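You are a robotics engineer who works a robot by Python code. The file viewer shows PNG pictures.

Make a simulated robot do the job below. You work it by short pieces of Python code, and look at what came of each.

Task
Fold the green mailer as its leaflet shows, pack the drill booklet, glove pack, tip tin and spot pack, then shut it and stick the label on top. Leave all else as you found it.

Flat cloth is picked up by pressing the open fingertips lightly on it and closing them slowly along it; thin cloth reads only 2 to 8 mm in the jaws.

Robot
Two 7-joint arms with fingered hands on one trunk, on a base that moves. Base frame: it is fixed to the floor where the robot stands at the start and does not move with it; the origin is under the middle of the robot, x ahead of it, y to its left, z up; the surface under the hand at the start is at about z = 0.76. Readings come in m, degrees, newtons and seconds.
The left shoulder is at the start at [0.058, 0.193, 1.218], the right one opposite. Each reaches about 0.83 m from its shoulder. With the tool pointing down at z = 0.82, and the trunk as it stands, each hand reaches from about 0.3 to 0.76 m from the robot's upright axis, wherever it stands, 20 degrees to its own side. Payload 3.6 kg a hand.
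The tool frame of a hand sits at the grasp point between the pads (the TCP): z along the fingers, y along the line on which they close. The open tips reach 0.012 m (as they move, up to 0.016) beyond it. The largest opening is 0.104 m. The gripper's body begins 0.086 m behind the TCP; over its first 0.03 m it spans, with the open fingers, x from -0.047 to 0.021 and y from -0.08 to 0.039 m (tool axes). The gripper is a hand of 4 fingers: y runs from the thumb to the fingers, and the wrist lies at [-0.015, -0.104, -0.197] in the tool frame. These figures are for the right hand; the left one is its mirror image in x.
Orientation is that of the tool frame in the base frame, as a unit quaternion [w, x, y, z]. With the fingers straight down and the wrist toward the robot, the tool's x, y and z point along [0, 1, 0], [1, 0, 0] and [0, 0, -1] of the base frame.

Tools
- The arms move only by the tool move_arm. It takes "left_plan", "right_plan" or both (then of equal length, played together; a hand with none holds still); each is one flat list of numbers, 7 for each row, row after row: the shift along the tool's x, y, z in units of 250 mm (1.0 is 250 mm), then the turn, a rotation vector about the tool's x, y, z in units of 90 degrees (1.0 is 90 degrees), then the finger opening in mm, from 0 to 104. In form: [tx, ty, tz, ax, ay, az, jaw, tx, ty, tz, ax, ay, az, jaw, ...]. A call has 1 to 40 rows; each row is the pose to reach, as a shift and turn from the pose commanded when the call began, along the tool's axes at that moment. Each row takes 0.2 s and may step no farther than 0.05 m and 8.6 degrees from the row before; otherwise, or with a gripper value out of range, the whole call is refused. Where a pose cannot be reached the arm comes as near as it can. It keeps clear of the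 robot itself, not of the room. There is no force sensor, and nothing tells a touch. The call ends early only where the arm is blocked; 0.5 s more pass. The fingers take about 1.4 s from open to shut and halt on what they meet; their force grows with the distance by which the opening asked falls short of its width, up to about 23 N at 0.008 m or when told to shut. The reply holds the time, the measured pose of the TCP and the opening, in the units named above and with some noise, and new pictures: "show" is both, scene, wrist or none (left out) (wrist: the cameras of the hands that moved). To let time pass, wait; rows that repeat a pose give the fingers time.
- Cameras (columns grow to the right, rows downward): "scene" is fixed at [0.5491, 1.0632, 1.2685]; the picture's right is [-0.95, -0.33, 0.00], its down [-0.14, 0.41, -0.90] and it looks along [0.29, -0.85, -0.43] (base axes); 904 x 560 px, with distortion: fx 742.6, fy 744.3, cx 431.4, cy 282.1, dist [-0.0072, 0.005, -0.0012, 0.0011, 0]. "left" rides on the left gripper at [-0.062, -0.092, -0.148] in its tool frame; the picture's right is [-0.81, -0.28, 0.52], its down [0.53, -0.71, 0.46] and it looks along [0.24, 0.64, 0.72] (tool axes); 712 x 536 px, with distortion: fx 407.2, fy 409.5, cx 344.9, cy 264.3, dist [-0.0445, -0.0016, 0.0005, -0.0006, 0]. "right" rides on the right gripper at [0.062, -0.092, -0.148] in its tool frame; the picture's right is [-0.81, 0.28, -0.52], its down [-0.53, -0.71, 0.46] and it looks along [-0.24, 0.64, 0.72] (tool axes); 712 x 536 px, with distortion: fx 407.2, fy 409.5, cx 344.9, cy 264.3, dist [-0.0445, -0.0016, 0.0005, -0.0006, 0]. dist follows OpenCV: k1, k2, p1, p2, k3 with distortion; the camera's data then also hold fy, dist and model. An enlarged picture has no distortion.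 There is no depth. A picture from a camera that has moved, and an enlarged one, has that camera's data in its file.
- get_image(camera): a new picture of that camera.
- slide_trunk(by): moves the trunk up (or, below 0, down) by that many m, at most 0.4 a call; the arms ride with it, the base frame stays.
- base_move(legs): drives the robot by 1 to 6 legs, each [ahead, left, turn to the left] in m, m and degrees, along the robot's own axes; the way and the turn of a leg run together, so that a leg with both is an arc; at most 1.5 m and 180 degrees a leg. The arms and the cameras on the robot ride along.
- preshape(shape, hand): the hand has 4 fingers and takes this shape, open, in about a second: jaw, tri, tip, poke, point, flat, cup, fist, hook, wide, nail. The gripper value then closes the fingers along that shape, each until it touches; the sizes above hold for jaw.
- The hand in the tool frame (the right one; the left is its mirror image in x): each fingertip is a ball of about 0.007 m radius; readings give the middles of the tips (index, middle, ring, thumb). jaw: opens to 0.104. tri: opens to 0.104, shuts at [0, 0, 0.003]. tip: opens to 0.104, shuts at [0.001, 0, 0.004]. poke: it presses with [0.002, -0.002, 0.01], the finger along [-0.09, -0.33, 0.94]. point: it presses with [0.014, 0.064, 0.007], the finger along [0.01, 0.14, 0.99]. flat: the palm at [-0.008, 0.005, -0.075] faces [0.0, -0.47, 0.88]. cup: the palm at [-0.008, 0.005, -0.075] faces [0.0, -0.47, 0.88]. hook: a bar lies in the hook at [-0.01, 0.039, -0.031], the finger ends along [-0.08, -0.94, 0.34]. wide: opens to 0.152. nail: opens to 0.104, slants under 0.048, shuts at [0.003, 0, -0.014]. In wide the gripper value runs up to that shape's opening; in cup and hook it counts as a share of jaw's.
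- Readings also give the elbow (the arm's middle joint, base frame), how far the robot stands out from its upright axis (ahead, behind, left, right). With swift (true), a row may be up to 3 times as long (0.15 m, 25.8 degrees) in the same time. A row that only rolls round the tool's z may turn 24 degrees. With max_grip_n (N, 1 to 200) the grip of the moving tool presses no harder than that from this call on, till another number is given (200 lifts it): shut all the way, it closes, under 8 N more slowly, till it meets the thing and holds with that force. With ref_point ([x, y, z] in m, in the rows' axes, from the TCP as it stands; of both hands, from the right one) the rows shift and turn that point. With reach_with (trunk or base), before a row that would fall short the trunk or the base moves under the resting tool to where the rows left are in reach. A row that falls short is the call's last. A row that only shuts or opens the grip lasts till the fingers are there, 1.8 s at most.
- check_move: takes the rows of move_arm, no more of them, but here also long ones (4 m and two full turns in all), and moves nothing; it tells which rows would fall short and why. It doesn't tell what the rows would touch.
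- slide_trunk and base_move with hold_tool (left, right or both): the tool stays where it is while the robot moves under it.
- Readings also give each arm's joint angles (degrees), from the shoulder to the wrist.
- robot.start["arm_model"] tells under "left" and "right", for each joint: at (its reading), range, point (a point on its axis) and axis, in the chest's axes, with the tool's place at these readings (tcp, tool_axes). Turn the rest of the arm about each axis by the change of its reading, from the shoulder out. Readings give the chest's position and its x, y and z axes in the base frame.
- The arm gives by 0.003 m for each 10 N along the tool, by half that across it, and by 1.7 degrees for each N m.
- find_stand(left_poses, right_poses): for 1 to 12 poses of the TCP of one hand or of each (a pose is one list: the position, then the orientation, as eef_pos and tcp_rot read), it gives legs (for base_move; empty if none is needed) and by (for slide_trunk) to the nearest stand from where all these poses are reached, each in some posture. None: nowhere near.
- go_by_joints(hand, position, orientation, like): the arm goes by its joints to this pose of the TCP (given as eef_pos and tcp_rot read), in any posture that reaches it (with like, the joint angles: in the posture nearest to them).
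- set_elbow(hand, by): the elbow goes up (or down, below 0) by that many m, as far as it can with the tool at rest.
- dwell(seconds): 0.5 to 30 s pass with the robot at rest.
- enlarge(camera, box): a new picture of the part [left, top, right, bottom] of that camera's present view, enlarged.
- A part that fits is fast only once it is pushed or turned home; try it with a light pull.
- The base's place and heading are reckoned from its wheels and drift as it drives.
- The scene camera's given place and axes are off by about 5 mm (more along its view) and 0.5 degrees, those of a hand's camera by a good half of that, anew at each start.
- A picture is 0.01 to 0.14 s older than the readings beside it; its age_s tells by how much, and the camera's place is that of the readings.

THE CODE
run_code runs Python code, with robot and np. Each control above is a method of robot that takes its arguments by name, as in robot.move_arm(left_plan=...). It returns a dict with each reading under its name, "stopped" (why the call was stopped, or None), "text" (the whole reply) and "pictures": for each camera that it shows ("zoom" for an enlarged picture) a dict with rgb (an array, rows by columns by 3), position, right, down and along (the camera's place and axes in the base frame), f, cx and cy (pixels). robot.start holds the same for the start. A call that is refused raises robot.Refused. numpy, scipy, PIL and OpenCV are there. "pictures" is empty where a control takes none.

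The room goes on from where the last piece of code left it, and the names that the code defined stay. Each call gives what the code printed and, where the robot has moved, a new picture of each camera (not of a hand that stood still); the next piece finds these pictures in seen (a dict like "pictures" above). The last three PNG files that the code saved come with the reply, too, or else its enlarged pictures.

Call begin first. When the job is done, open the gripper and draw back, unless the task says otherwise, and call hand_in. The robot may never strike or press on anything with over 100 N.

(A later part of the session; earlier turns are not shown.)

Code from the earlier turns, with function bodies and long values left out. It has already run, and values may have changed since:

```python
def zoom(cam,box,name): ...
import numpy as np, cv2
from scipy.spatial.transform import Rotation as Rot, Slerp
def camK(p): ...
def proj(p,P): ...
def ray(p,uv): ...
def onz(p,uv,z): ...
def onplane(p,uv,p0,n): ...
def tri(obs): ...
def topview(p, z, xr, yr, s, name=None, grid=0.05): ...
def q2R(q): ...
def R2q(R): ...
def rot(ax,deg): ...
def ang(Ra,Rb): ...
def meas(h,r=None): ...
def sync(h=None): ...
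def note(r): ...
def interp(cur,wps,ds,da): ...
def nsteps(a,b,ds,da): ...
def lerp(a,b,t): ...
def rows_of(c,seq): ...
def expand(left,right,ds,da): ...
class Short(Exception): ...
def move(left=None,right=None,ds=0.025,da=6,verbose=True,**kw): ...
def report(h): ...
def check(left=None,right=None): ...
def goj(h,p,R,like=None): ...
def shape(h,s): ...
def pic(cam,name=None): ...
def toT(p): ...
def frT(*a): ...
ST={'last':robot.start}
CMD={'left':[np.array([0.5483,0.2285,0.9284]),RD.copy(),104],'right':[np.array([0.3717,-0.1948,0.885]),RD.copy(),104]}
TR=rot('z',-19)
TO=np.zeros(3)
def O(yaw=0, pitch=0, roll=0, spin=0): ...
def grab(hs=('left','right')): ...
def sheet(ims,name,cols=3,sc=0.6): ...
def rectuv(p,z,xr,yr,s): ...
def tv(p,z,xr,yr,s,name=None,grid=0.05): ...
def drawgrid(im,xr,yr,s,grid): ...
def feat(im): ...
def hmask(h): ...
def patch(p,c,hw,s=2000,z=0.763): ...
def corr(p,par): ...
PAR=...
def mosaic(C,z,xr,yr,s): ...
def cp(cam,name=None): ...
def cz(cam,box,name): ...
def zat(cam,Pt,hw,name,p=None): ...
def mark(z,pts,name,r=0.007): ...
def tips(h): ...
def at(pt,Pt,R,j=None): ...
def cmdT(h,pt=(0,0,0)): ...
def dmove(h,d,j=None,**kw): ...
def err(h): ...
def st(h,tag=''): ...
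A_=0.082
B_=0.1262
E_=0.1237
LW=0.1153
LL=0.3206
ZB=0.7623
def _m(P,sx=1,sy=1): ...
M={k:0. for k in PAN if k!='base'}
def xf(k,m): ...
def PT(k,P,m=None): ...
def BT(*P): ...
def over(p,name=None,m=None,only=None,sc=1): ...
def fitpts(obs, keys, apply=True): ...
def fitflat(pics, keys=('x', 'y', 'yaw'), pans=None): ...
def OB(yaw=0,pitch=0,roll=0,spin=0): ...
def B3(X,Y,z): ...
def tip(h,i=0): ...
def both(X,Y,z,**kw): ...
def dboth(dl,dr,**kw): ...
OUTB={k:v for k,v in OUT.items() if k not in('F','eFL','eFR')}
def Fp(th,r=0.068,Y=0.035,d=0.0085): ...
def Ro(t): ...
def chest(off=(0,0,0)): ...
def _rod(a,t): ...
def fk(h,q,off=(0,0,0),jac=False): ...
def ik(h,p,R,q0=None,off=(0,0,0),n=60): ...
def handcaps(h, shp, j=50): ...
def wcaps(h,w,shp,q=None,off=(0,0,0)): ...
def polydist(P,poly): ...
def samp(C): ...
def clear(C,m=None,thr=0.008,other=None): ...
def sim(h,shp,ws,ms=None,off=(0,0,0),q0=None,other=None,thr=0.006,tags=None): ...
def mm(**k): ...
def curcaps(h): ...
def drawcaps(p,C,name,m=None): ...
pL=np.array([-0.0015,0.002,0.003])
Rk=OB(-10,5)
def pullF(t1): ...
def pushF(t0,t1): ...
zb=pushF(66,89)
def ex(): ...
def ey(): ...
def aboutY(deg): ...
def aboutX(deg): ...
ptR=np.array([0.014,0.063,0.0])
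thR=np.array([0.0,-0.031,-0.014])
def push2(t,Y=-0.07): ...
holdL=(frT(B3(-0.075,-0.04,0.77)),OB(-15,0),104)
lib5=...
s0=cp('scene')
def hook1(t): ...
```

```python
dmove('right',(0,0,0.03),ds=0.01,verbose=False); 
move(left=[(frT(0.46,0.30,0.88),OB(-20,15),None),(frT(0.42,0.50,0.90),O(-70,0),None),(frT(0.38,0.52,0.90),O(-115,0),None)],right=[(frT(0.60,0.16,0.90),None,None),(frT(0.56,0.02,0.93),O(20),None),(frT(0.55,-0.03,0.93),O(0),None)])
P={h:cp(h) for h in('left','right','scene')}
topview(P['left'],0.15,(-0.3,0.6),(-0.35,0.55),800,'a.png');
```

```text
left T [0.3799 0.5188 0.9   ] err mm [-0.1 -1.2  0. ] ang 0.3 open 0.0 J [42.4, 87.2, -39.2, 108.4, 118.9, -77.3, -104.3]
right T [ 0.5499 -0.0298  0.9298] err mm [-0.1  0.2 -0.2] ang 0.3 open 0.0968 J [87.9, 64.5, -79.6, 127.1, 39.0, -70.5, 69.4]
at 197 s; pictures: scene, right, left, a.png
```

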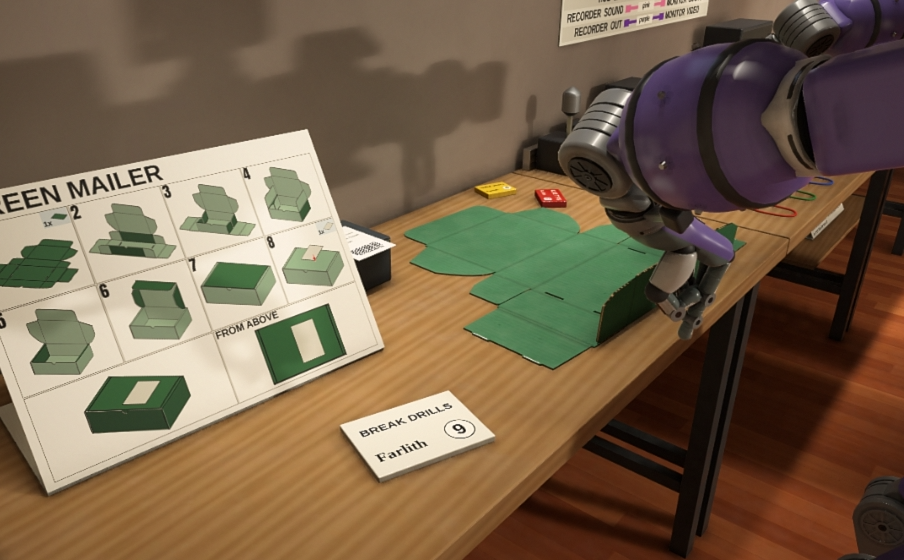

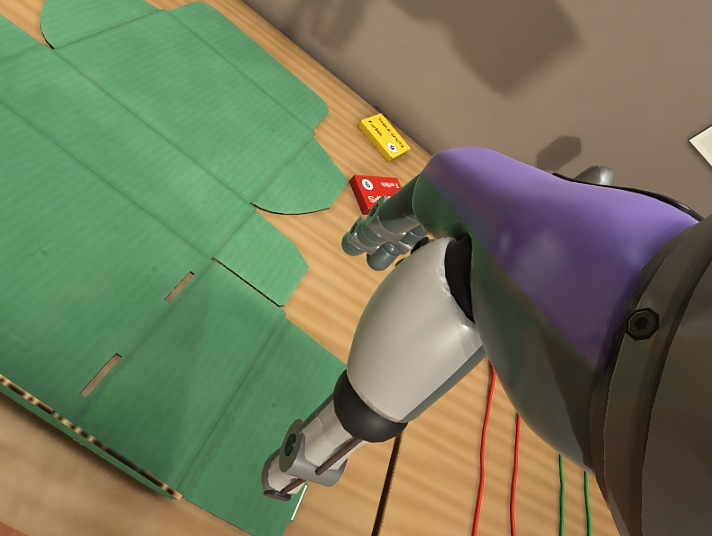

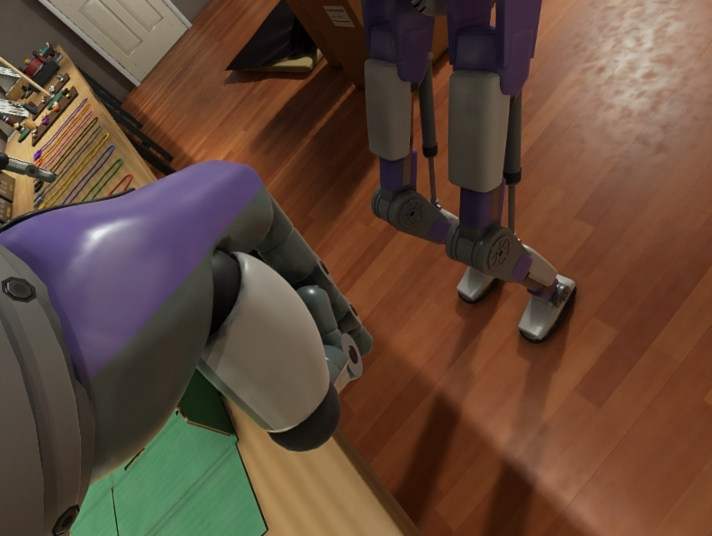

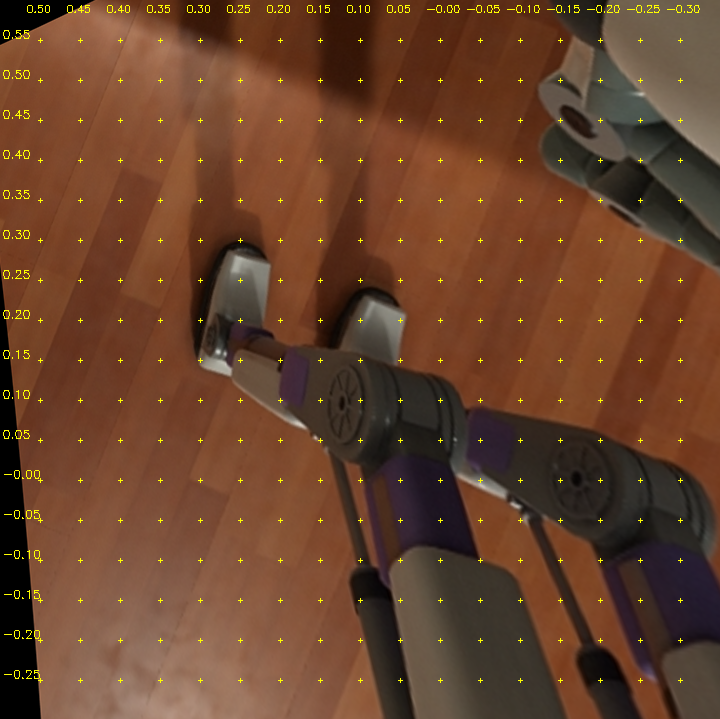

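```python
move(left=[(frT(0.42,0.50,0.92),O(-60,0),None),(frT(0.52,0.42,0.95),O(-5,0),None)],verbose=False)
TR0=TR.copy();TO0=TO.copy()
def corr(p,par,_c=[corr]):
    q=dict(p); R=np.array([p['right'],p['down'],p['along']])
    q['position']=np.array(p['position'])+par[:3]@R
    R2=Rot.from_rotvec(par[3:]).as_matrix()@R
    if par is PAR['scene']:
        q['position']=frT((q['position']-TO0)@TR0); R2=R2@TR0@TR.T
    q['right'],q['down'],q['along']=R2; return q
robot.dwell(seconds=0.5)
fitflat([cp('left'),cp('right')],pans=OUTB); Mb=dict(M)
fitflat([cp('scene')],pans=OUTB); M.update(Mb)
def robT():
    r=ST['last']['robot x, y, heading']; p=toT([r[0],r[1],0]); return np.array([p[0],p[1],r[2]-np.degrees(np.arctan2(TR[1,0],TR[0,0]))])
def gobase(x,y,hd,**kw):
    c=robT(); d=rot('z',-c[2])@np.array([x-c[0],y-c[1],0]); legs=[]
    if np.hypot(*d[:2])>0.003: legs.append([float(d[0]),float(d[1]),0.])
    if abs(hd-c[2])>0.5: legs.append([0.,0.,float(hd-c[2])])
    r=note(robot.base_move(legs=legs,**kw)); sync(); print('base',robT(),r['stopped']); 
    if r['stopped']: print(r['text'])
    return r
def regist(Mnew,Mold):
    # the thing measured at Mnew (present T) is truly at Mold
    global TR,TO
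    Z=rot('z',Mnew['yaw']-Mold['yaw']); a=np.array([Mnew['x'],Mnew['y'],0])-Z@np.array([Mold['x'],Mold['y'],0])
    TO=TO+TR@a; TR=TR@Z; print('drift',(Mnew['x']-Mold['x'])*1000,(Mnew['y']-Mold['y'])*1000,Mnew['yaw']-Mold['yaw'])
gobase(0.183,0.027,30)
move(left=[(frT(0.52,0.42,0.95),O(-5,0),None)],right=[(frT(0.60,-0.02,0.93),O(0),None)],verbose=True)
robot.dwell(seconds=0.5)
P={h:cp(h) for h in('left','right')}
fitflat([P['left'],P['right']],pans=OUTB); regist(dict(M),Mb); M.update(Mb)
over(P['left'],'a.png');over(P['right'],'b.png');over(cp('scene'),'c.png');
```

```text
fit 219 rms 0.88 {'x': 0.5896, 'y': 0.1724, 'yaw': -6.4867}
fit 121 rms 0.41 {'x': 0.5907, 'y': 0.1716, 'yaw': -6.4774}
base [ 0.1849  0.0241 30.6   ] None
!! SHORT time_s: 210.9
left_eef_pos: [0.6072, 0.2488, 0.9489]
left_tcp_rot: [-0.002, 0.787, 0.617, 0.002]
left_opening: 0.0
left_shape: poke
left_fingertips: [[-0.0028, -0.0002, 0.0038], [0.0097, -0.0027, -0.0472], [0.025, -0.0069, -0.0549], [-0.0062, -0.0026, -0.041]]
left_joint angles: [55.2, 54.7, -32.3, 123.0, 52.4, -74.7, 22.1]
left_elbow: [0.2688, 0.4298, 1.0598]
right_eef_pos: [0.6098, -0.1863, 0.9302]
right_tcp_rot: [0.0, 0.749, 0.662, 0.002]
right_opening: 0.0968
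right_shape: jaw
right_fingertips: [[0.0055, 0.057, 0.0022], [-0.0112, 0.0598, 0.004], [-0.0267, 0.0601, 0.0], [0.0007, -0.0601, 0.0008]]
right_joint angles: [81.8, 71.5, -78.6, 143.9, 31.5, -87.7, 92.7]
right_elbow: [0.4448, -0.4726, 1.1531]
right hand out of reach, approached as far as the arm can: row 4 (row 4: joint 4 at its end (1 is at the shoulder); short by 0.008 m and 2.0 degrees)
left joints allow a turn about the tool's z of: [200.0, -60.0]
right joints allow a turn about the tool's z of: [70.0, -260.0]
trunk travel left (down, up): [-0.445, 0.091]
robot x, y, heading: [0.1827, -0.0374, 11.6]
stands out: [0.524, 0.26, 0.516, 0.541]
chest position: [0.2223, -0.0271, 1.2229]
chest axes: [[0.8963, 0.1845, -0.4033], [-0.2016, 0.9795, 0.0], [0.395, 0.0814, 0.9151]]
Traceback (most recent call last):
  File "code41", line 29, in <module>
    move(left=[(frT(0.52,0.42,0.95),O(-5,0),None)],right=[(frT(0.60,-0.02,0.93),O(0),None)],verbose=True)
    ~~~~^^^^^^^^^^^^^^^^^^^^^^^^^^^^^^^^^^^^^^^^^^^^^^^^^^^^^^^^^^^^^^^^^^^^^^^^^^^^^^^^^^^^^^^^^^^^^^^^^
Short
at 211 s; pictures: scene, right, left
```

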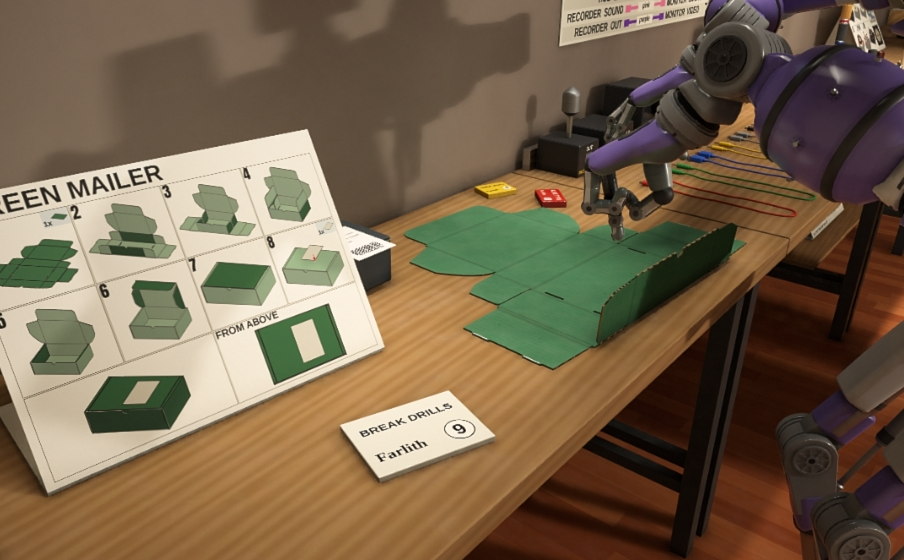

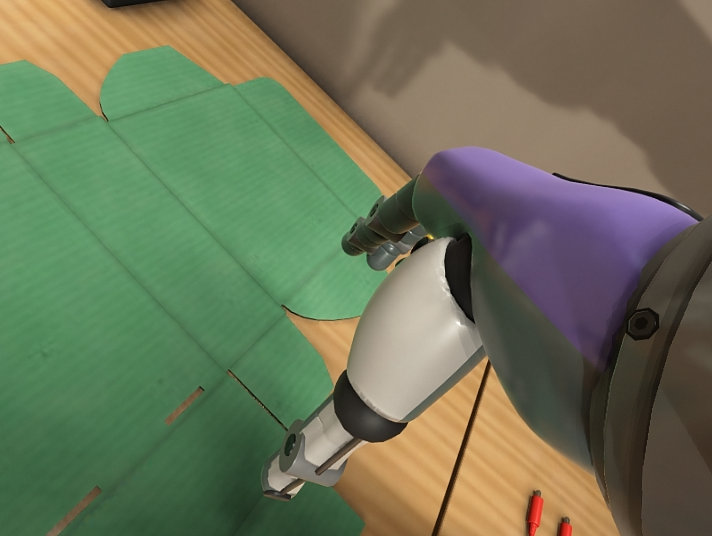

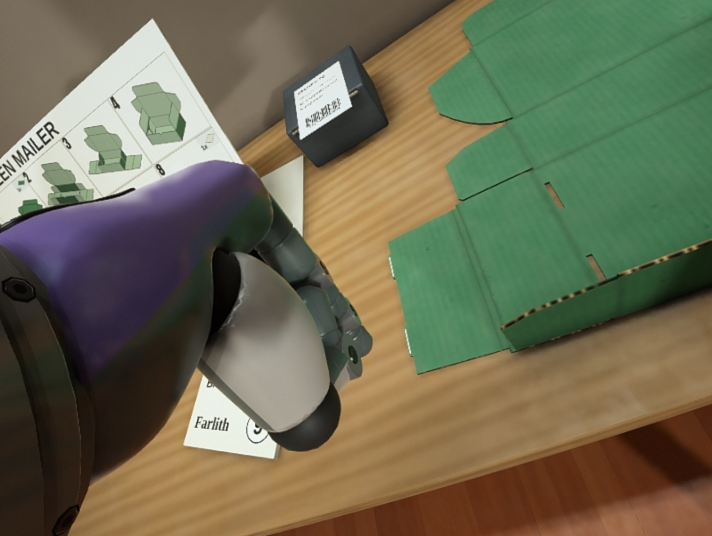

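```python
robot.dwell(seconds=0.5)
P={h:cp(h) for h in('left','right')}
fitflat([P['left'],P['right']],pans=OUTB); regist(dict(M),Mb); M.update(Mb)
over(P['left'],'a.png');over(P['right'],'b.png')
def tilted(a):
    # floor lifted by a degrees about the back crease, back wall staying on the table
    c=BT(A_,0); v=rot('z',M['yaw'])@rot('y',a)@np.array([-A_,0,0]); p=c+v
    return dict(pitch=a,x=p[0],y=p[1],dz=p[2]-ZB,B=a+M['B'])
holdR=(frT(B3(0.112,-0.04,0.770)),OB(75),80)
q=sim('right','jaw',[holdR],[tilted(28)]); oc=wcaps('right',holdR,'jaw',q[0])
def pinchF(a,j=0): return (frT(PT('F',(-A_-0.064,0.03),mm(**tilted(a)))),OB(0,np.interp(a,[0,28],[15,-5])),j)
As=[0,10,20,28]
sim('left','jaw',[pinchF(a,3) for a in As],[tilted(a) for a in As],other=oc,tags=As,thr=0.01);
```

```text
fit 192 rms 0.96 {'x': 0.5898, 'y': 0.1745, 'yaw': -6.1251}
drift 0.26852622242434787 2.156241853805252 0.3615090660375522
0 ok [ 84  54 -96  97  51 -27  23] {'B:f0': -4, 'B:f2': -4, 'B:th': -5, 'B:f1': -4, 'lid:f2': 0, 'table:f0': -2, 'table:f2': -2, 'table:th': -2, 'table:f1': -2}
0 ok [ 32  33 -52 128   4 -57  30] {'F:f0': 0, 'F:f2': 0, 'F:th': -2, 'F:f1': 0}
10 ok [ 41  29 -52 128  13 -72  28] {'F:f0': 0, 'F:f2': 0, 'F:th': -2, 'F:f1': 0}
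20 ok [ 51  23 -52 125  21 -85  28] {'F:f0': 0, 'F:f2': 0, 'F:th': -2, 'F:f1': 0}
28 ok [ 59  19 -54 119  28 -92  29] {'F:f0': 0, 'F:f2': 0, 'F:th': -2, 'F:f1': 0}
at 214 s; pictures: scene, a.png, b.png
```

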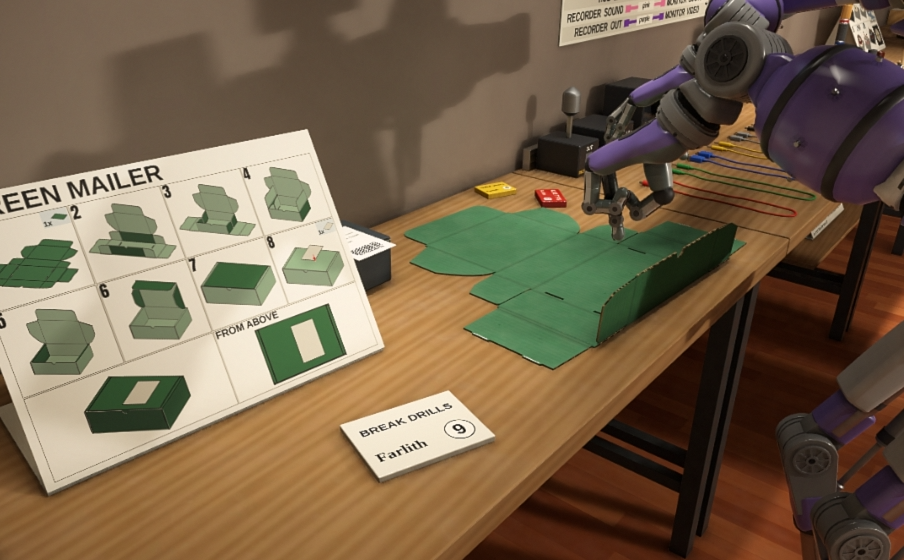

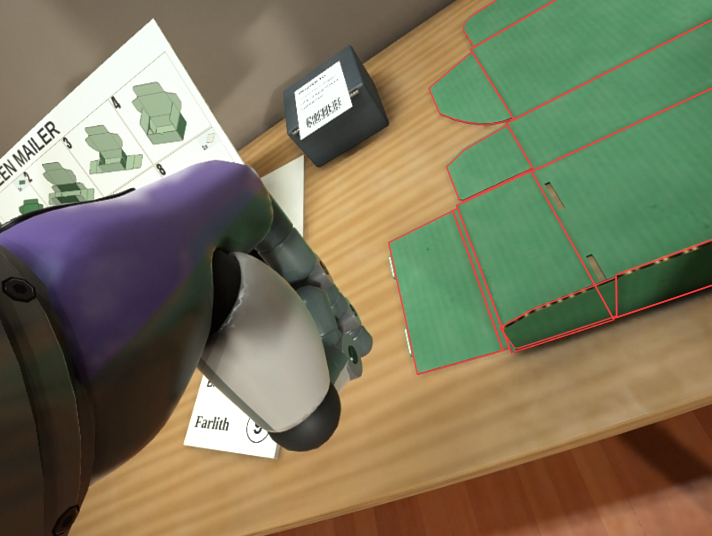

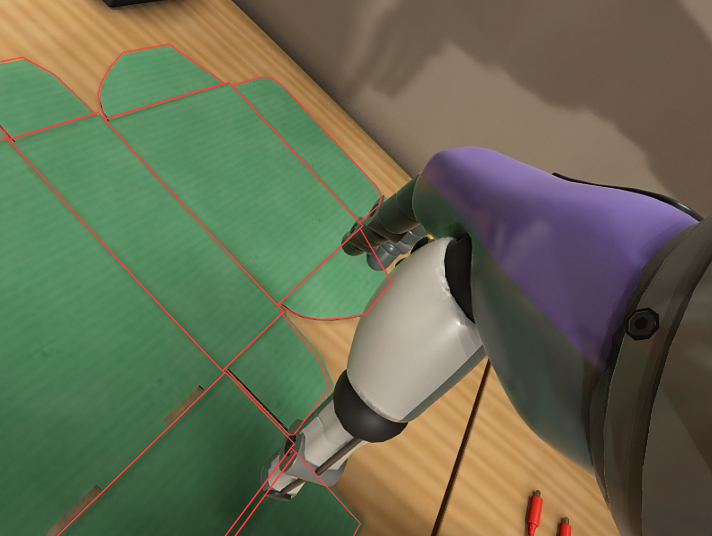

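```python
shape('left','jaw')
move(right=[(frT(B3(0.105,-0.04,0.86)),OB(85),80),(frT(B3(0.105,-0.04,0.783)),OB(85),80)])
move(right=[(frT(B3(0.105,-0.04,0.7705)),OB(85),80)],ds=0.005)
p0=pinchF(0)
move(left=[(p0[0]+[0,0,0.05]+TR@[0,0.08,0],p0[1],50),(p0[0]+[0,0,0.04],p0[1],40)])
move(left=[(p0[0],p0[1],40)],ds=0.01)
move(left=[(None,None,0)],max_grip_n=12); st('left')
zat('scene',(0.53,0.24,0.83),120,'a.png');
```

```text
left jaw 0.0949 [[-0.0035, 0.0479, 0.0058], [0.0108, 0.0523, 0.0037], [0.0268, 0.0537, 0.0015], [0.0003, -0.0553, 0.0023]] None
right T [0.6882 0.1188 0.7828] err mm [-1.1 -2.  -0.2] ang 0.3 open 0.0806 J [83.4, 55.2, -93.1, 97.4, 68.4, -28.5, -1.1]
right T [0.6888 0.121  0.7734] err mm [-0.6  0.2  2.9] ang 0.4 open 0.0799 J [82.2, 54.4, -93.0, 95.8, 68.2, -26.7, -1.8]
left T [0.5088 0.2117 0.8686] err mm [ 0.7 -0.1  2.4] ang 0.4 open 0.0386 J [33.3, 31.7, -48.2, 133.8, 8.4, -65.3, 26.7]
left T [0.5091 0.2098 0.828 ] err mm [ 0.9 -2.   1.8] ang 0.4 open 0.0387 J [30.4, 32.0, -49.9, 127.7, 4.9, -57.1, 27.2]
left T [0.5088 0.2105 0.8288] err mm [ 0.7 -1.4  2.6] ang 0.4 open 0.0001 J [30.4, 32.0, -49.9, 127.9, 4.8, -57.5, 27.2]
 left err [ 0.7 -1.4  2.6] idx [0.5101 0.2017 0.8247] thumb [0.4982 0.2118 0.8232] f [-0.0086, 0.0011, 0.0046] [0.0002, -0.0118, 0.0027]
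at 229 s; pictures: scene, right, left, a.png
```

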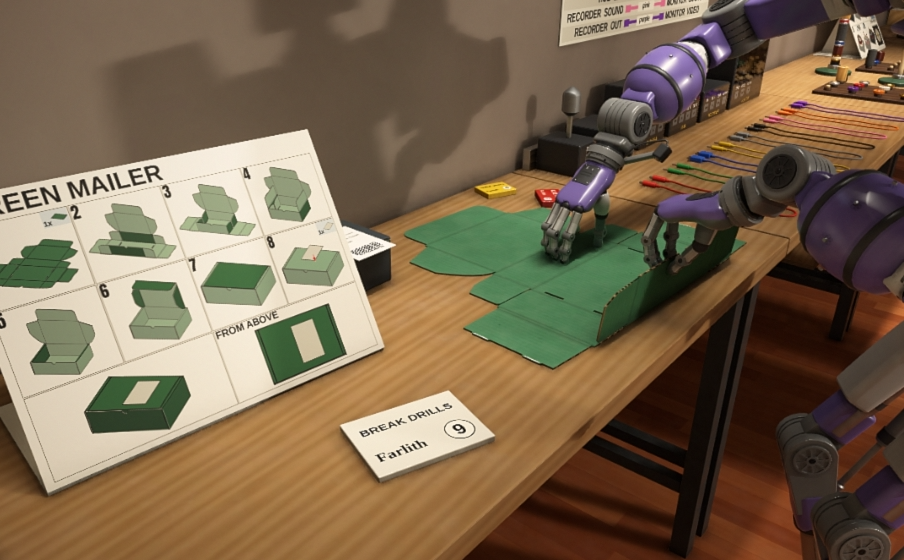

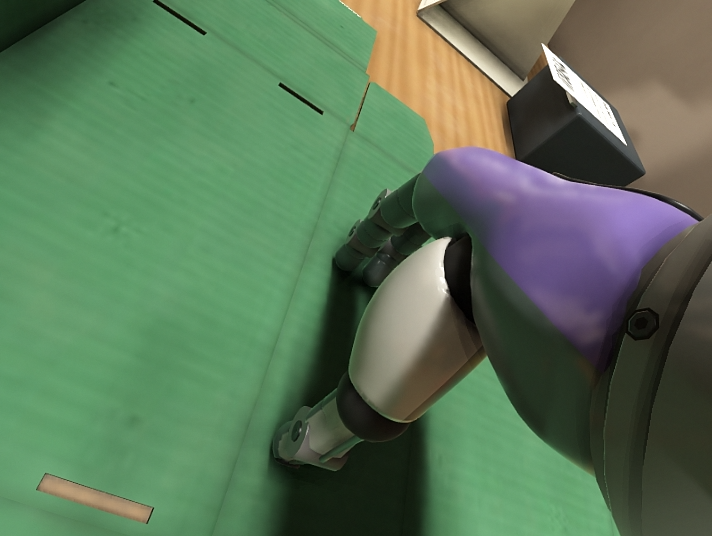

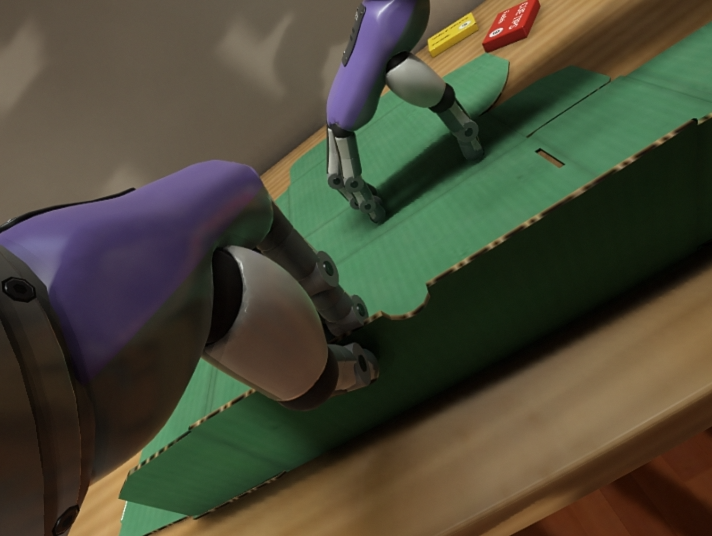

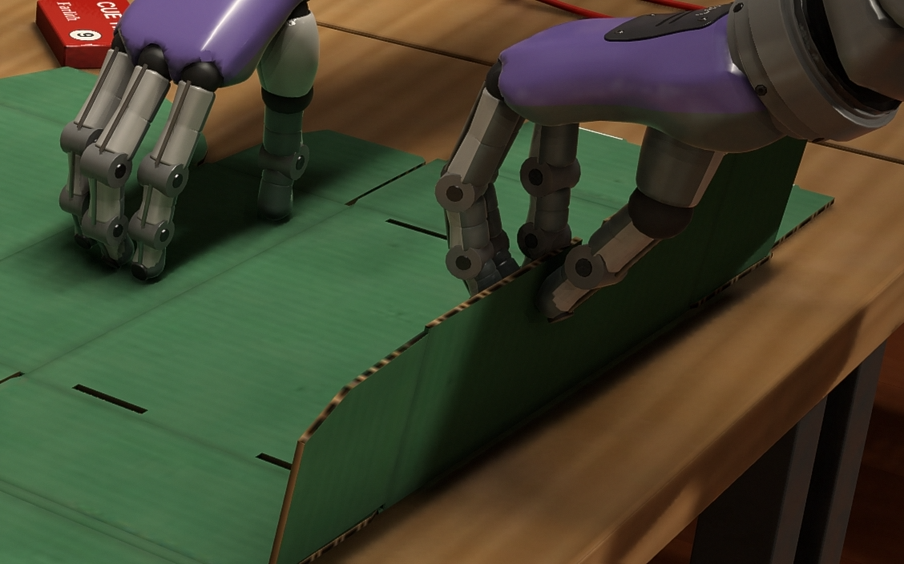

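```python
dmove('right',(0,0,-0.0015),verbose=False)
move(left=[pinchF(a) for a in np.linspace(0,30,11)],ds=0.012); st('left'); print(err('right'))
over(cp('scene'),'a.png',mm(**tilted(30)));
```

```text
left T [0.5633 0.2049 0.9037] err mm [ 1.1 -0.8  2.4] ang 0.4 open 0.0001 J [55.9, 14.3, -48.4, 118.3, 25.9, -95.4, 24.3]
 left err [ 1.1 -0.8  2.4] idx [0.564  0.1979 0.8996] thumb [0.551  0.2056 0.9014] f [-0.0068, 0.0018, 0.004] [-0.0006, -0.012, 0.0033]
[ 0.3853 -0.8283  5.1   ]
at 233 s; pictures: scene, left, a.png
```

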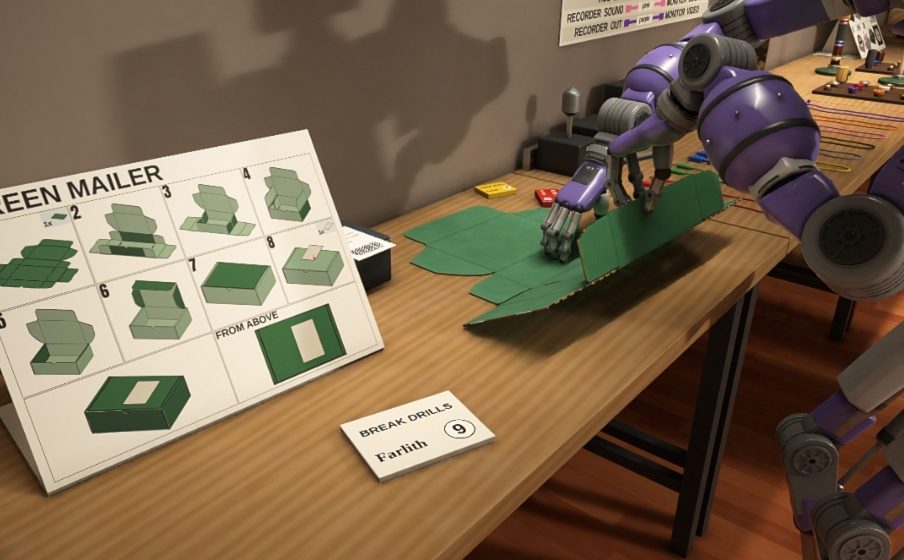

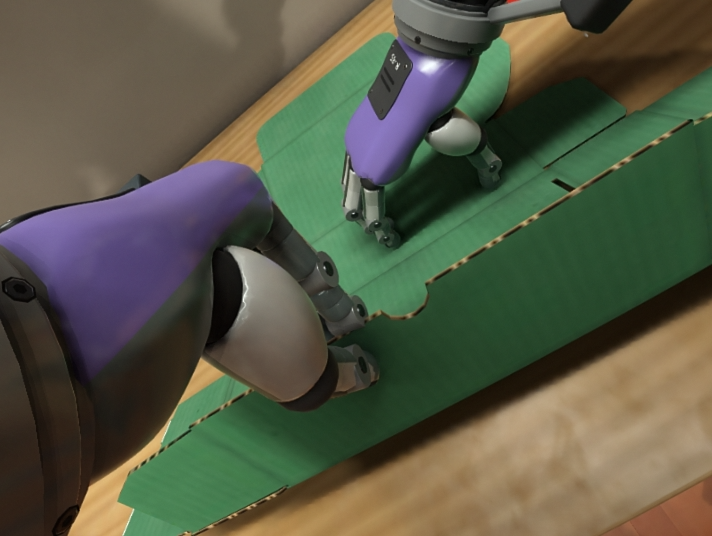

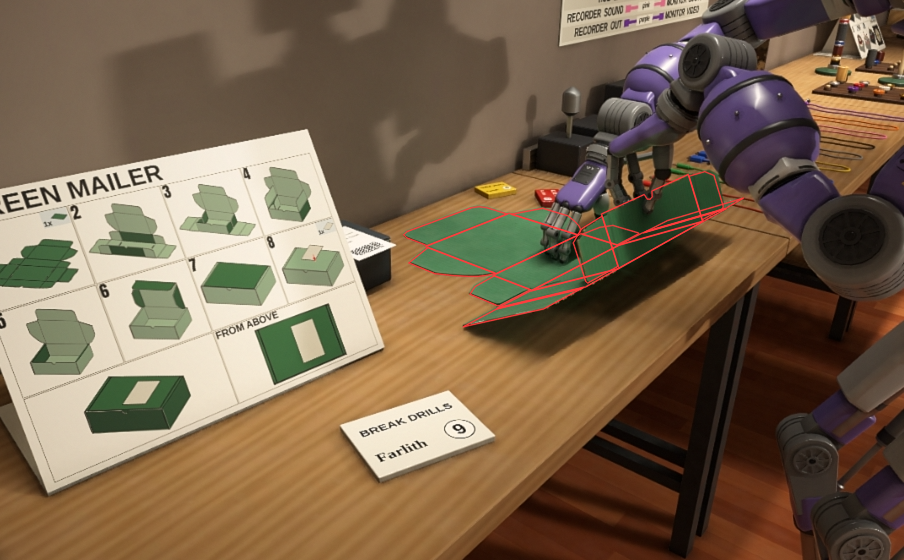

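```python
robot.dwell(seconds=1)
dmove('right',(0,0,0.02),ds=0.01,verbose=False); move(right=[(frT(B3(0.13,-0.10,0.86)),OB(70),80),(frT(B3(0.12,-0.24,0.90)),OB(40),80)])
zat('scene',(0.68,0.2,0.80),200,'b.png')
move(left=[pinchF(a) for a in np.linspace(30,0,11)],ds=0.012); st('left')
P={h:cp(h) for h in('left','right','scene')}
over(P['scene'],'a.png',mm(B=15));over(P['right'],'c.png',mm(B=15));
```

```text
right T [ 0.6795 -0.0785  0.8995] err mm [-2.2  1.1 -0.5] ang 0.5 open 0.0785 J [77.3, 96.7, -83.1, 132.3, 38.3, -40.1, 58.3]
left T [0.5092 0.2101 0.8296] err mm [ 1.  -1.8  3.4] ang 0.5 open 0.0001 J [30.5, 32.1, -49.9, 128.0, 4.9, -57.3, 27.3]
 left err [ 1.  -1.8  3.4] idx [0.5117 0.2032 0.8264] thumb [0.5005 0.2106 0.8238] f [-0.0065, 0.0023, 0.004] [-0.0004, -0.0099, 0.0034]
at 240 s; pictures: scene, right, left, b.png, a.png, c.png
```

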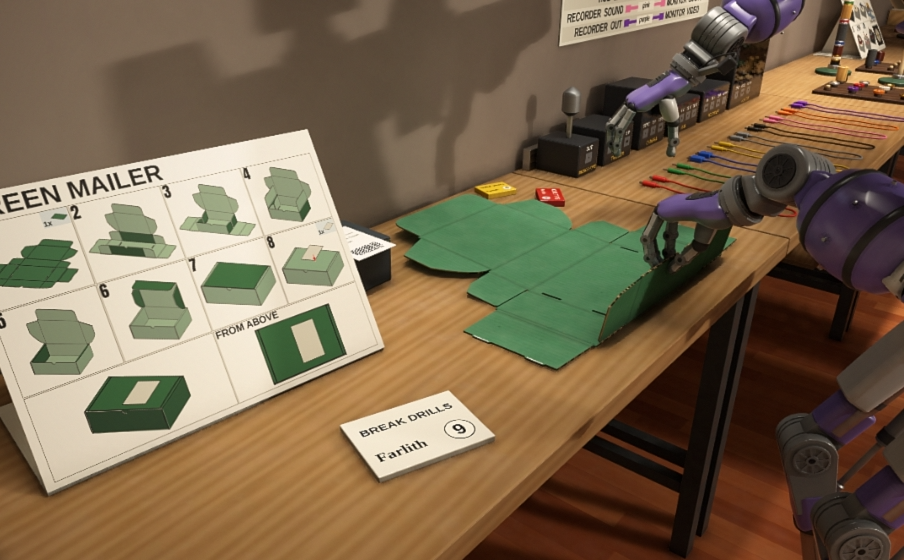

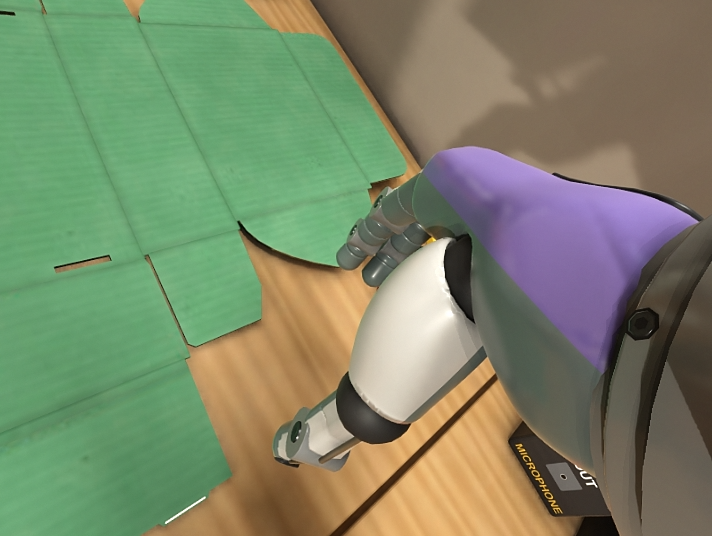

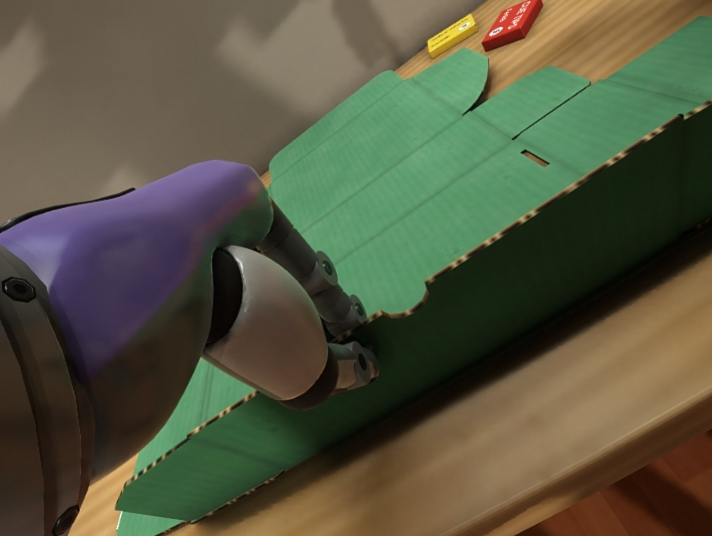

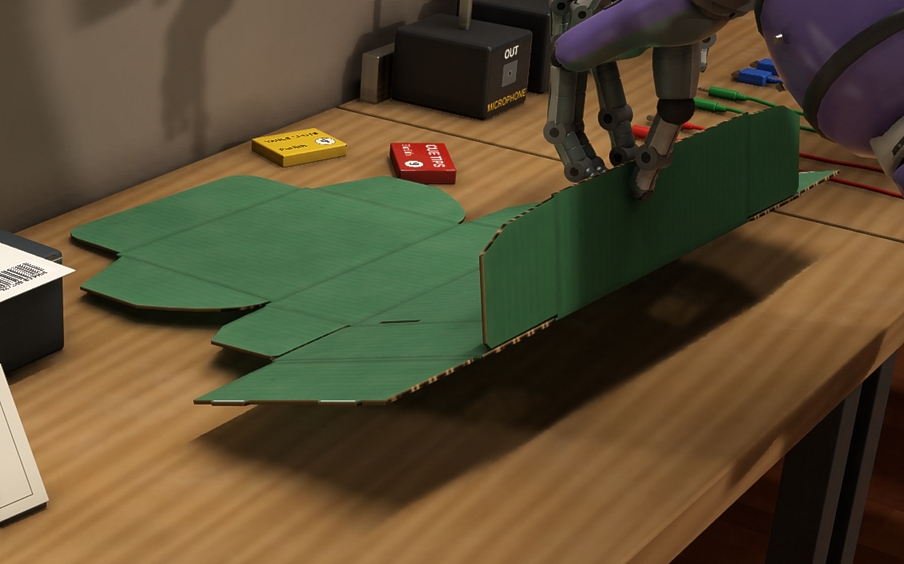

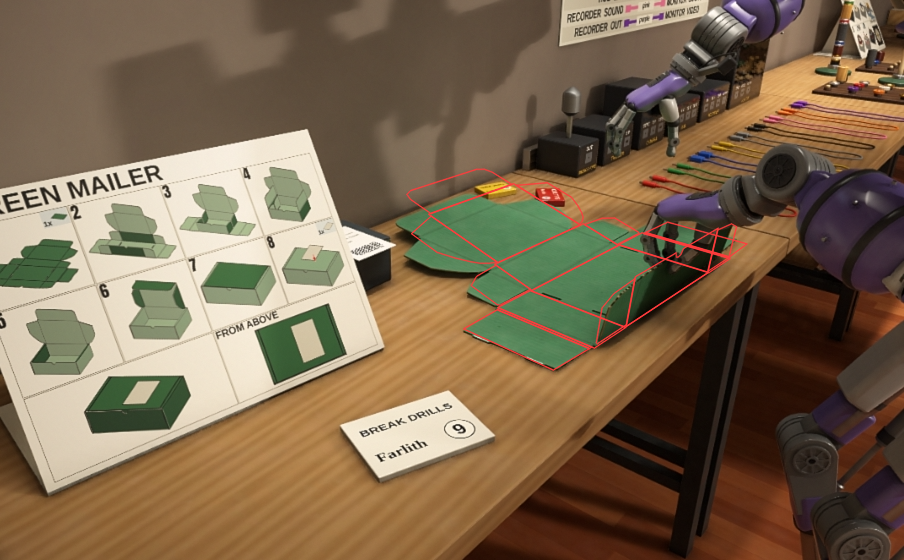

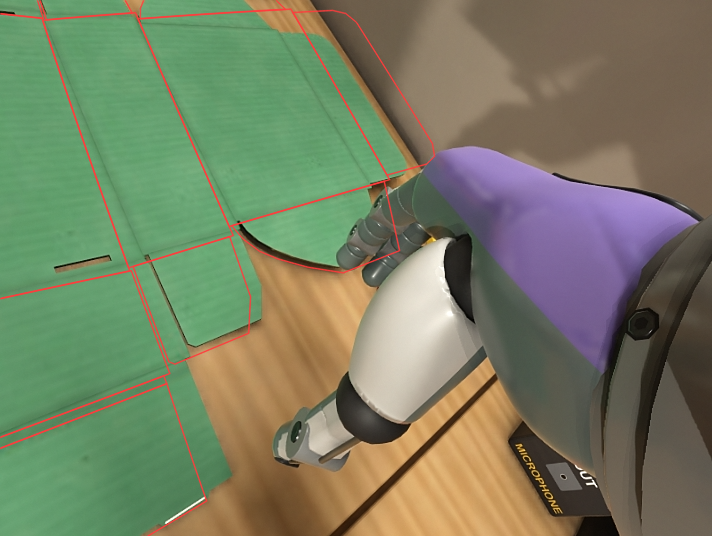

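```python
M['B']=4
OUTS={'iL':[0,1,2],'iR':[0,1,2]}
fitpts([(P['right'],'base',(A_,-B_),(147,256)),(P['right'],'sR',(0.083,-0.2045),(189,358)),(P['right'],'iR',(0.076,-0.2865),(232,472)),(P['right'],'lid',(LL,-LW),(370,184)),(P['right'],'lid',(0.16,-LW),(240,222)),
        (P['scene'],'iL',(0.076,0.2865),(464,332)),(P['scene'],'iL',(-0.076,0.2865),(556,369)),(P['scene'],'wL',(0.291,0.184),(404,254))],['x','y','yaw','B','lid'])
def pushW(t,lid=10,X=0.215,Y=-0.142):
    R=aboutY(np.interp(t,[25,90,135],[15,0,-20]))@OB(np.interp(t,[25,90],[85,92]),np.interp(t,[25,90],[42,38]))
    return at(ptR,PT('lid',(X,Y,-0.0085),mm(B=t,lid=lid)),R,0)
holdL=(frT(B3(-0.075,-0.05,0.77)),OB(-15,0),104)
q=sim('left','jaw',[holdL],[{'B':135,'lid':12}]); oc=wcaps('left',holdL,'jaw',q[0])
ts=[22,35,55,75,90,115,135]; sim('right','point',[pushW(t) for t in ts],[{'B':t,'lid':10,'wR':12} for t in ts],tags=ts,other=oc,thr=0.012);
print(toT(pushW(22)[0]+pushW(22)[1]@ptR))
```

```text
{'x': 0.5974, 'y': 0.1738, 'yaw': -3.8171, 'B': 6.7502, 'lid': -1.621} res mm [-0.9  2.4  1.2 -2.   0.5  0.9  2.6  2.1 -3.1 -1.6 -0.6 -1.1  1.6  2.3 -2.8 -0. ]
0 ok [ 40  18 -62 112  13 -68  18] {'base:f0': -4, 'base:f2': -4, 'base:f1': -4, 'lid:flange': -13, 'lid:f1': 1, 'lid:f2': -2, 'lid:f0': 3, 'lid:palm': -12, 'tuck:palm': -1, 'tuck:flange': -36, 'table:f0': -2, 'table:f2': -2, 'table:th': -2, 'table:f1': -2}
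22 IK 2mm [ 65  41 -88  13  15  84  64] {'wR:f0': -8, 'wR:th': 10}
35 ok [ 66  56 -88  43  15  70  60] {'wR:f0': -3, 'wR:th': 9}
55 ok [ 67  68 -87  65  14  60  54] {'wR:f0': 4, 'wR:th': 9}
75 ok [ 65  76 -86  81  14  52  48] {'wR:f0': 5, 'wR:th': 10}
90 ok [ 63  81 -86  91  14  47  41] {'wR:f0': 5, 'wR:th': 11}
115 ok [ 55  85 -86 104  27  41  13] {'wR:f0': 5}
135 ok [ 48  84 -87 108  38  40 -12] {'wR:f0': 5}
[0.793  0.0184 0.8135]
at 240 s; pictures: none, as the robot has not moved
```

```python
M['lid']=0
def pushB(t):
    s=np.clip((t-55)/30,0,1)
    X=0.203+(0.152-0.203)*s; Y=-0.137+(-0.085+0.137)*s; lid=np.interp(t,[25,55,85],[4,6,0])
    R=aboutY(np.interp(t,[25,55,85,135],[12,20,5,-35]))@OB(np.interp(t,[25,55,85],[80,88,100]),np.interp(t,[25,55,85],[42,40,35]))
    return at(ptR,PT('lid',(X,Y,-0.0085),mm(B=t,lid=lid)),R,0)
ts=[25,35,55,65,75,85,100,115,135]
qs=sim('right','point',[pushB(t) for t in ts],[{'B':t,'lid':np.interp(t,[25,55,85],[4,6,0]),'wR':np.interp(t,[55,85],[12,0])} for t in ts],tags=ts,other=oc,thr=0.012)
print()
qs2=sim('right','point',[pushB(t) for t in ts],[{'B':t,'lid':np.interp(t,[25,55,85],[4,6,0]),'wR':np.interp(t,[55,85],[12,0])} for t in ts],tags=ts,other=oc,thr=0.012,q0=[55,38,-36,34,134,-84,-89])
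for q in qs[:2]+qs2[:2]: print(toT(fk('right',q)[2][[3,5]]))
```

```text
25 ok [ 63  55 -90  45  23  64  53] {'wR:f0': -8, 'wR:th': 9}
35 ok [ 66  59 -91  50  21  63  57] {'wR:f0': -7, 'wR:th': 8}
55 ok [ 69  64 -93  60  16  64  64] {'wR:f0': 4, 'wR:th': 8}
65 ok [ 70  64 -93  63  13  61  60] {'lid:f0': 0, 'wR:f0': 0, 'wR:th': 3}
75 ok [ 70  63 -93  66   9  59  55] {'B:f0': 4, 'lid:f0': 0, 'eBR:th': 5, 'wR:f0': 1, 'wR:th': 1}
85 ok [ 71  61 -93  67   5  56  52] {'B:f0': 0, 'B:th': 3, 'lid:f0': 1, 'lid:th': 7, 'eBR:th': 2, 'eBR:thb': 6, 'wR:f0': 7, 'wR:th': 5}
100 ok [ 68  67 -90  80   5  45  39] {'B:f0': 0, 'B:th': 3, 'lid:f0': 1, 'lid:th': 7, 'eBR:th': 3, 'eBR:thb': 6, 'wR:f0': 9, 'wR:th': 5}
115 ok [ 63  71 -85  90   9  36  23] {'B:f0': 0, 'B:th': 3, 'lid:f0': 2, 'lid:th': 7, 'eBR:th': 3, 'eBR:thb': 7, 'wR:f0': 10, 'wR:th': 6}
135 ok [ 50  73 -75 100  19  26  -6] {'B:f0': 0, 'B:th': 3, 'lid:f0': 2, 'lid:th': 8, 'eBR:th': 3, 'eBR:thb': 7, 'wR:f0': 12, 'wR:th': 6}

25 ok [  38   41  -12   45  135  -68 -101] {'wR:f0': -8, 'wR:th': 9}
35 ok [ 36  42  -9  50 132 -70 -95] {'wR:f0': -7, 'wR:th': 8}
55 ok [ 32  45  -7  60 130 -73 -84] {'wR:f0': 4, 'wR:th': 8}
65 ok [ 31  44  -7  63 127 -73 -88] {'lid:f0': 0, 'wR:f0': 0, 'wR:th': 3}
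75 ok [ 32  42  -8  66 123 -72 -91] {'B:f0': 4, 'lid:f0': 0, 'eBR:th': 5, 'wR:f0': 1, 'wR:th': 1}
85 ok [ 33  41 -10  67 120 -72 -95] {'B:f0': 0, 'B:th': 3, 'lid:f0': 1, 'lid:th': 7, 'eBR:th': 2, 'eBR:thb': 6, 'wR:f0': 7, 'wR:th': 5}
100 ok [  24   42   -6   80  117  -64 -101] {'B:f0': 0, 'B:th': 3, 'lid:f0': 1, 'lid:th': 7, 'eBR:th': 3, 'eBR:thb': 6, 'wR:f0': 9, 'wR:th': 5}
115 ok [  16   42   -2   90  113  -57 -108] {'B:f0': 0, 'B:th': 3, 'lid:f0': 2, 'lid:th': 7, 'eBR:th': 3, 'eBR:thb': 7, 'wR:f0': 10, 'wR:th': 6}
135 ok [   7   38    3  100  107  -49 -120] {'B:f0': 0, 'B:th': 3, 'lid:f0': 2, 'lid:th': 8, 'eBR:th': 3, 'eBR:thb': 7, 'wR:f0': 12, 'wR:th': 6}
[[ 0.5629 -0.2515  1.0601]
 [ 0.7567 -0.2322  0.8459]]
[[ 0.5655 -0.264   1.0766]
 [ 0.7609 -0.2326  0.8653]]
[[ 0.5065 -0.2394  0.9914]
 [ 0.7567 -0.2323  0.8459]]
[[ 0.5023 -0.2499  0.9944]
 [ 0.7608 -0.2326  0.8653]]
at 240 s; pictures: none, as the robot has not moved
```

```python
shape('right','point')
pw=pushB(25); pre=(pw[0]+TR@(-ey()*0.06)+[0,0,0.05],pw[1],0)
sim('right','point',[pre]); check(right=[pre])
hinge=BT(-A_,0.03); p0=toT(CMD['left'][0]); print(hinge,p0,toT(meas('left')[0]))
v0=p0-hinge
def rock(a,dr=0.0025):
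    v=rot(ey(),-a)@v0; v=v*(1-dr/np.linalg.norm(v)); return (frT(hinge+v),OB(0,15+a*0.6),0)
sim('left','jaw',[rock(a) for a in (0,15,30)],thr=-1)
move(left=[rock(0)],verbose=False); st('left')
move(left=[rock(a) for a in np.linspace(3,27,9)],ds=0.006); st('left')
over(cp('scene'),'a.png');
```

```text
right point 0.0002 [[0.0139, 0.0648, -0.0011], [-0.0107, -0.0069, -0.0556], [-0.0239, -0.0096, -0.0581], [0.0177, 0.0328, -0.0264]] None
0 ok [ 63  67 -89  55  22  66  55] {}
every row is in reach
right fingertips at the last pose, as now bent (base frame): [[0.726, -0.285, 0.86], [0.697, -0.372, 0.851], [0.706, -0.383, 0.849], [0.701, -0.317, 0.861]]
[0.5176 0.2092 0.7623] [0.5081 0.2118 0.8262] [0.5094 0.21   0.8299]
0 ok [ 28  31 -50 127   1 -58  29] {}
1 ok [ 19  34 -47 128 -10 -42  33] {}
2 ok [  7  33 -40 124 -24 -25  39] {}
 left err [ 0.1 -0.6  3.7] idx [0.5101 0.2057 0.8237] thumb [0.4999 0.2112 0.8216] f [-0.0053, 0.0008, 0.0041] [-0.0004, -0.0099, 0.0034]
left T [0.4828 0.2128 0.819 ] err mm [ 1.1 -0.7  6.1] ang 0.7 open 0.0001 J [9.8, 33.7, -41.8, 126.1, -19.3, -29.1, 36.8]
 left err [ 1.1 -0.7  6.1] idx [0.4853 0.2073 0.816 ] thumb [0.4761 0.2127 0.811 ] f [-0.0053, 0.0008, 0.0041] [-0.0004, -0.0099, 0.0034]
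at 244 s; pictures: scene, right, left, a.png
```

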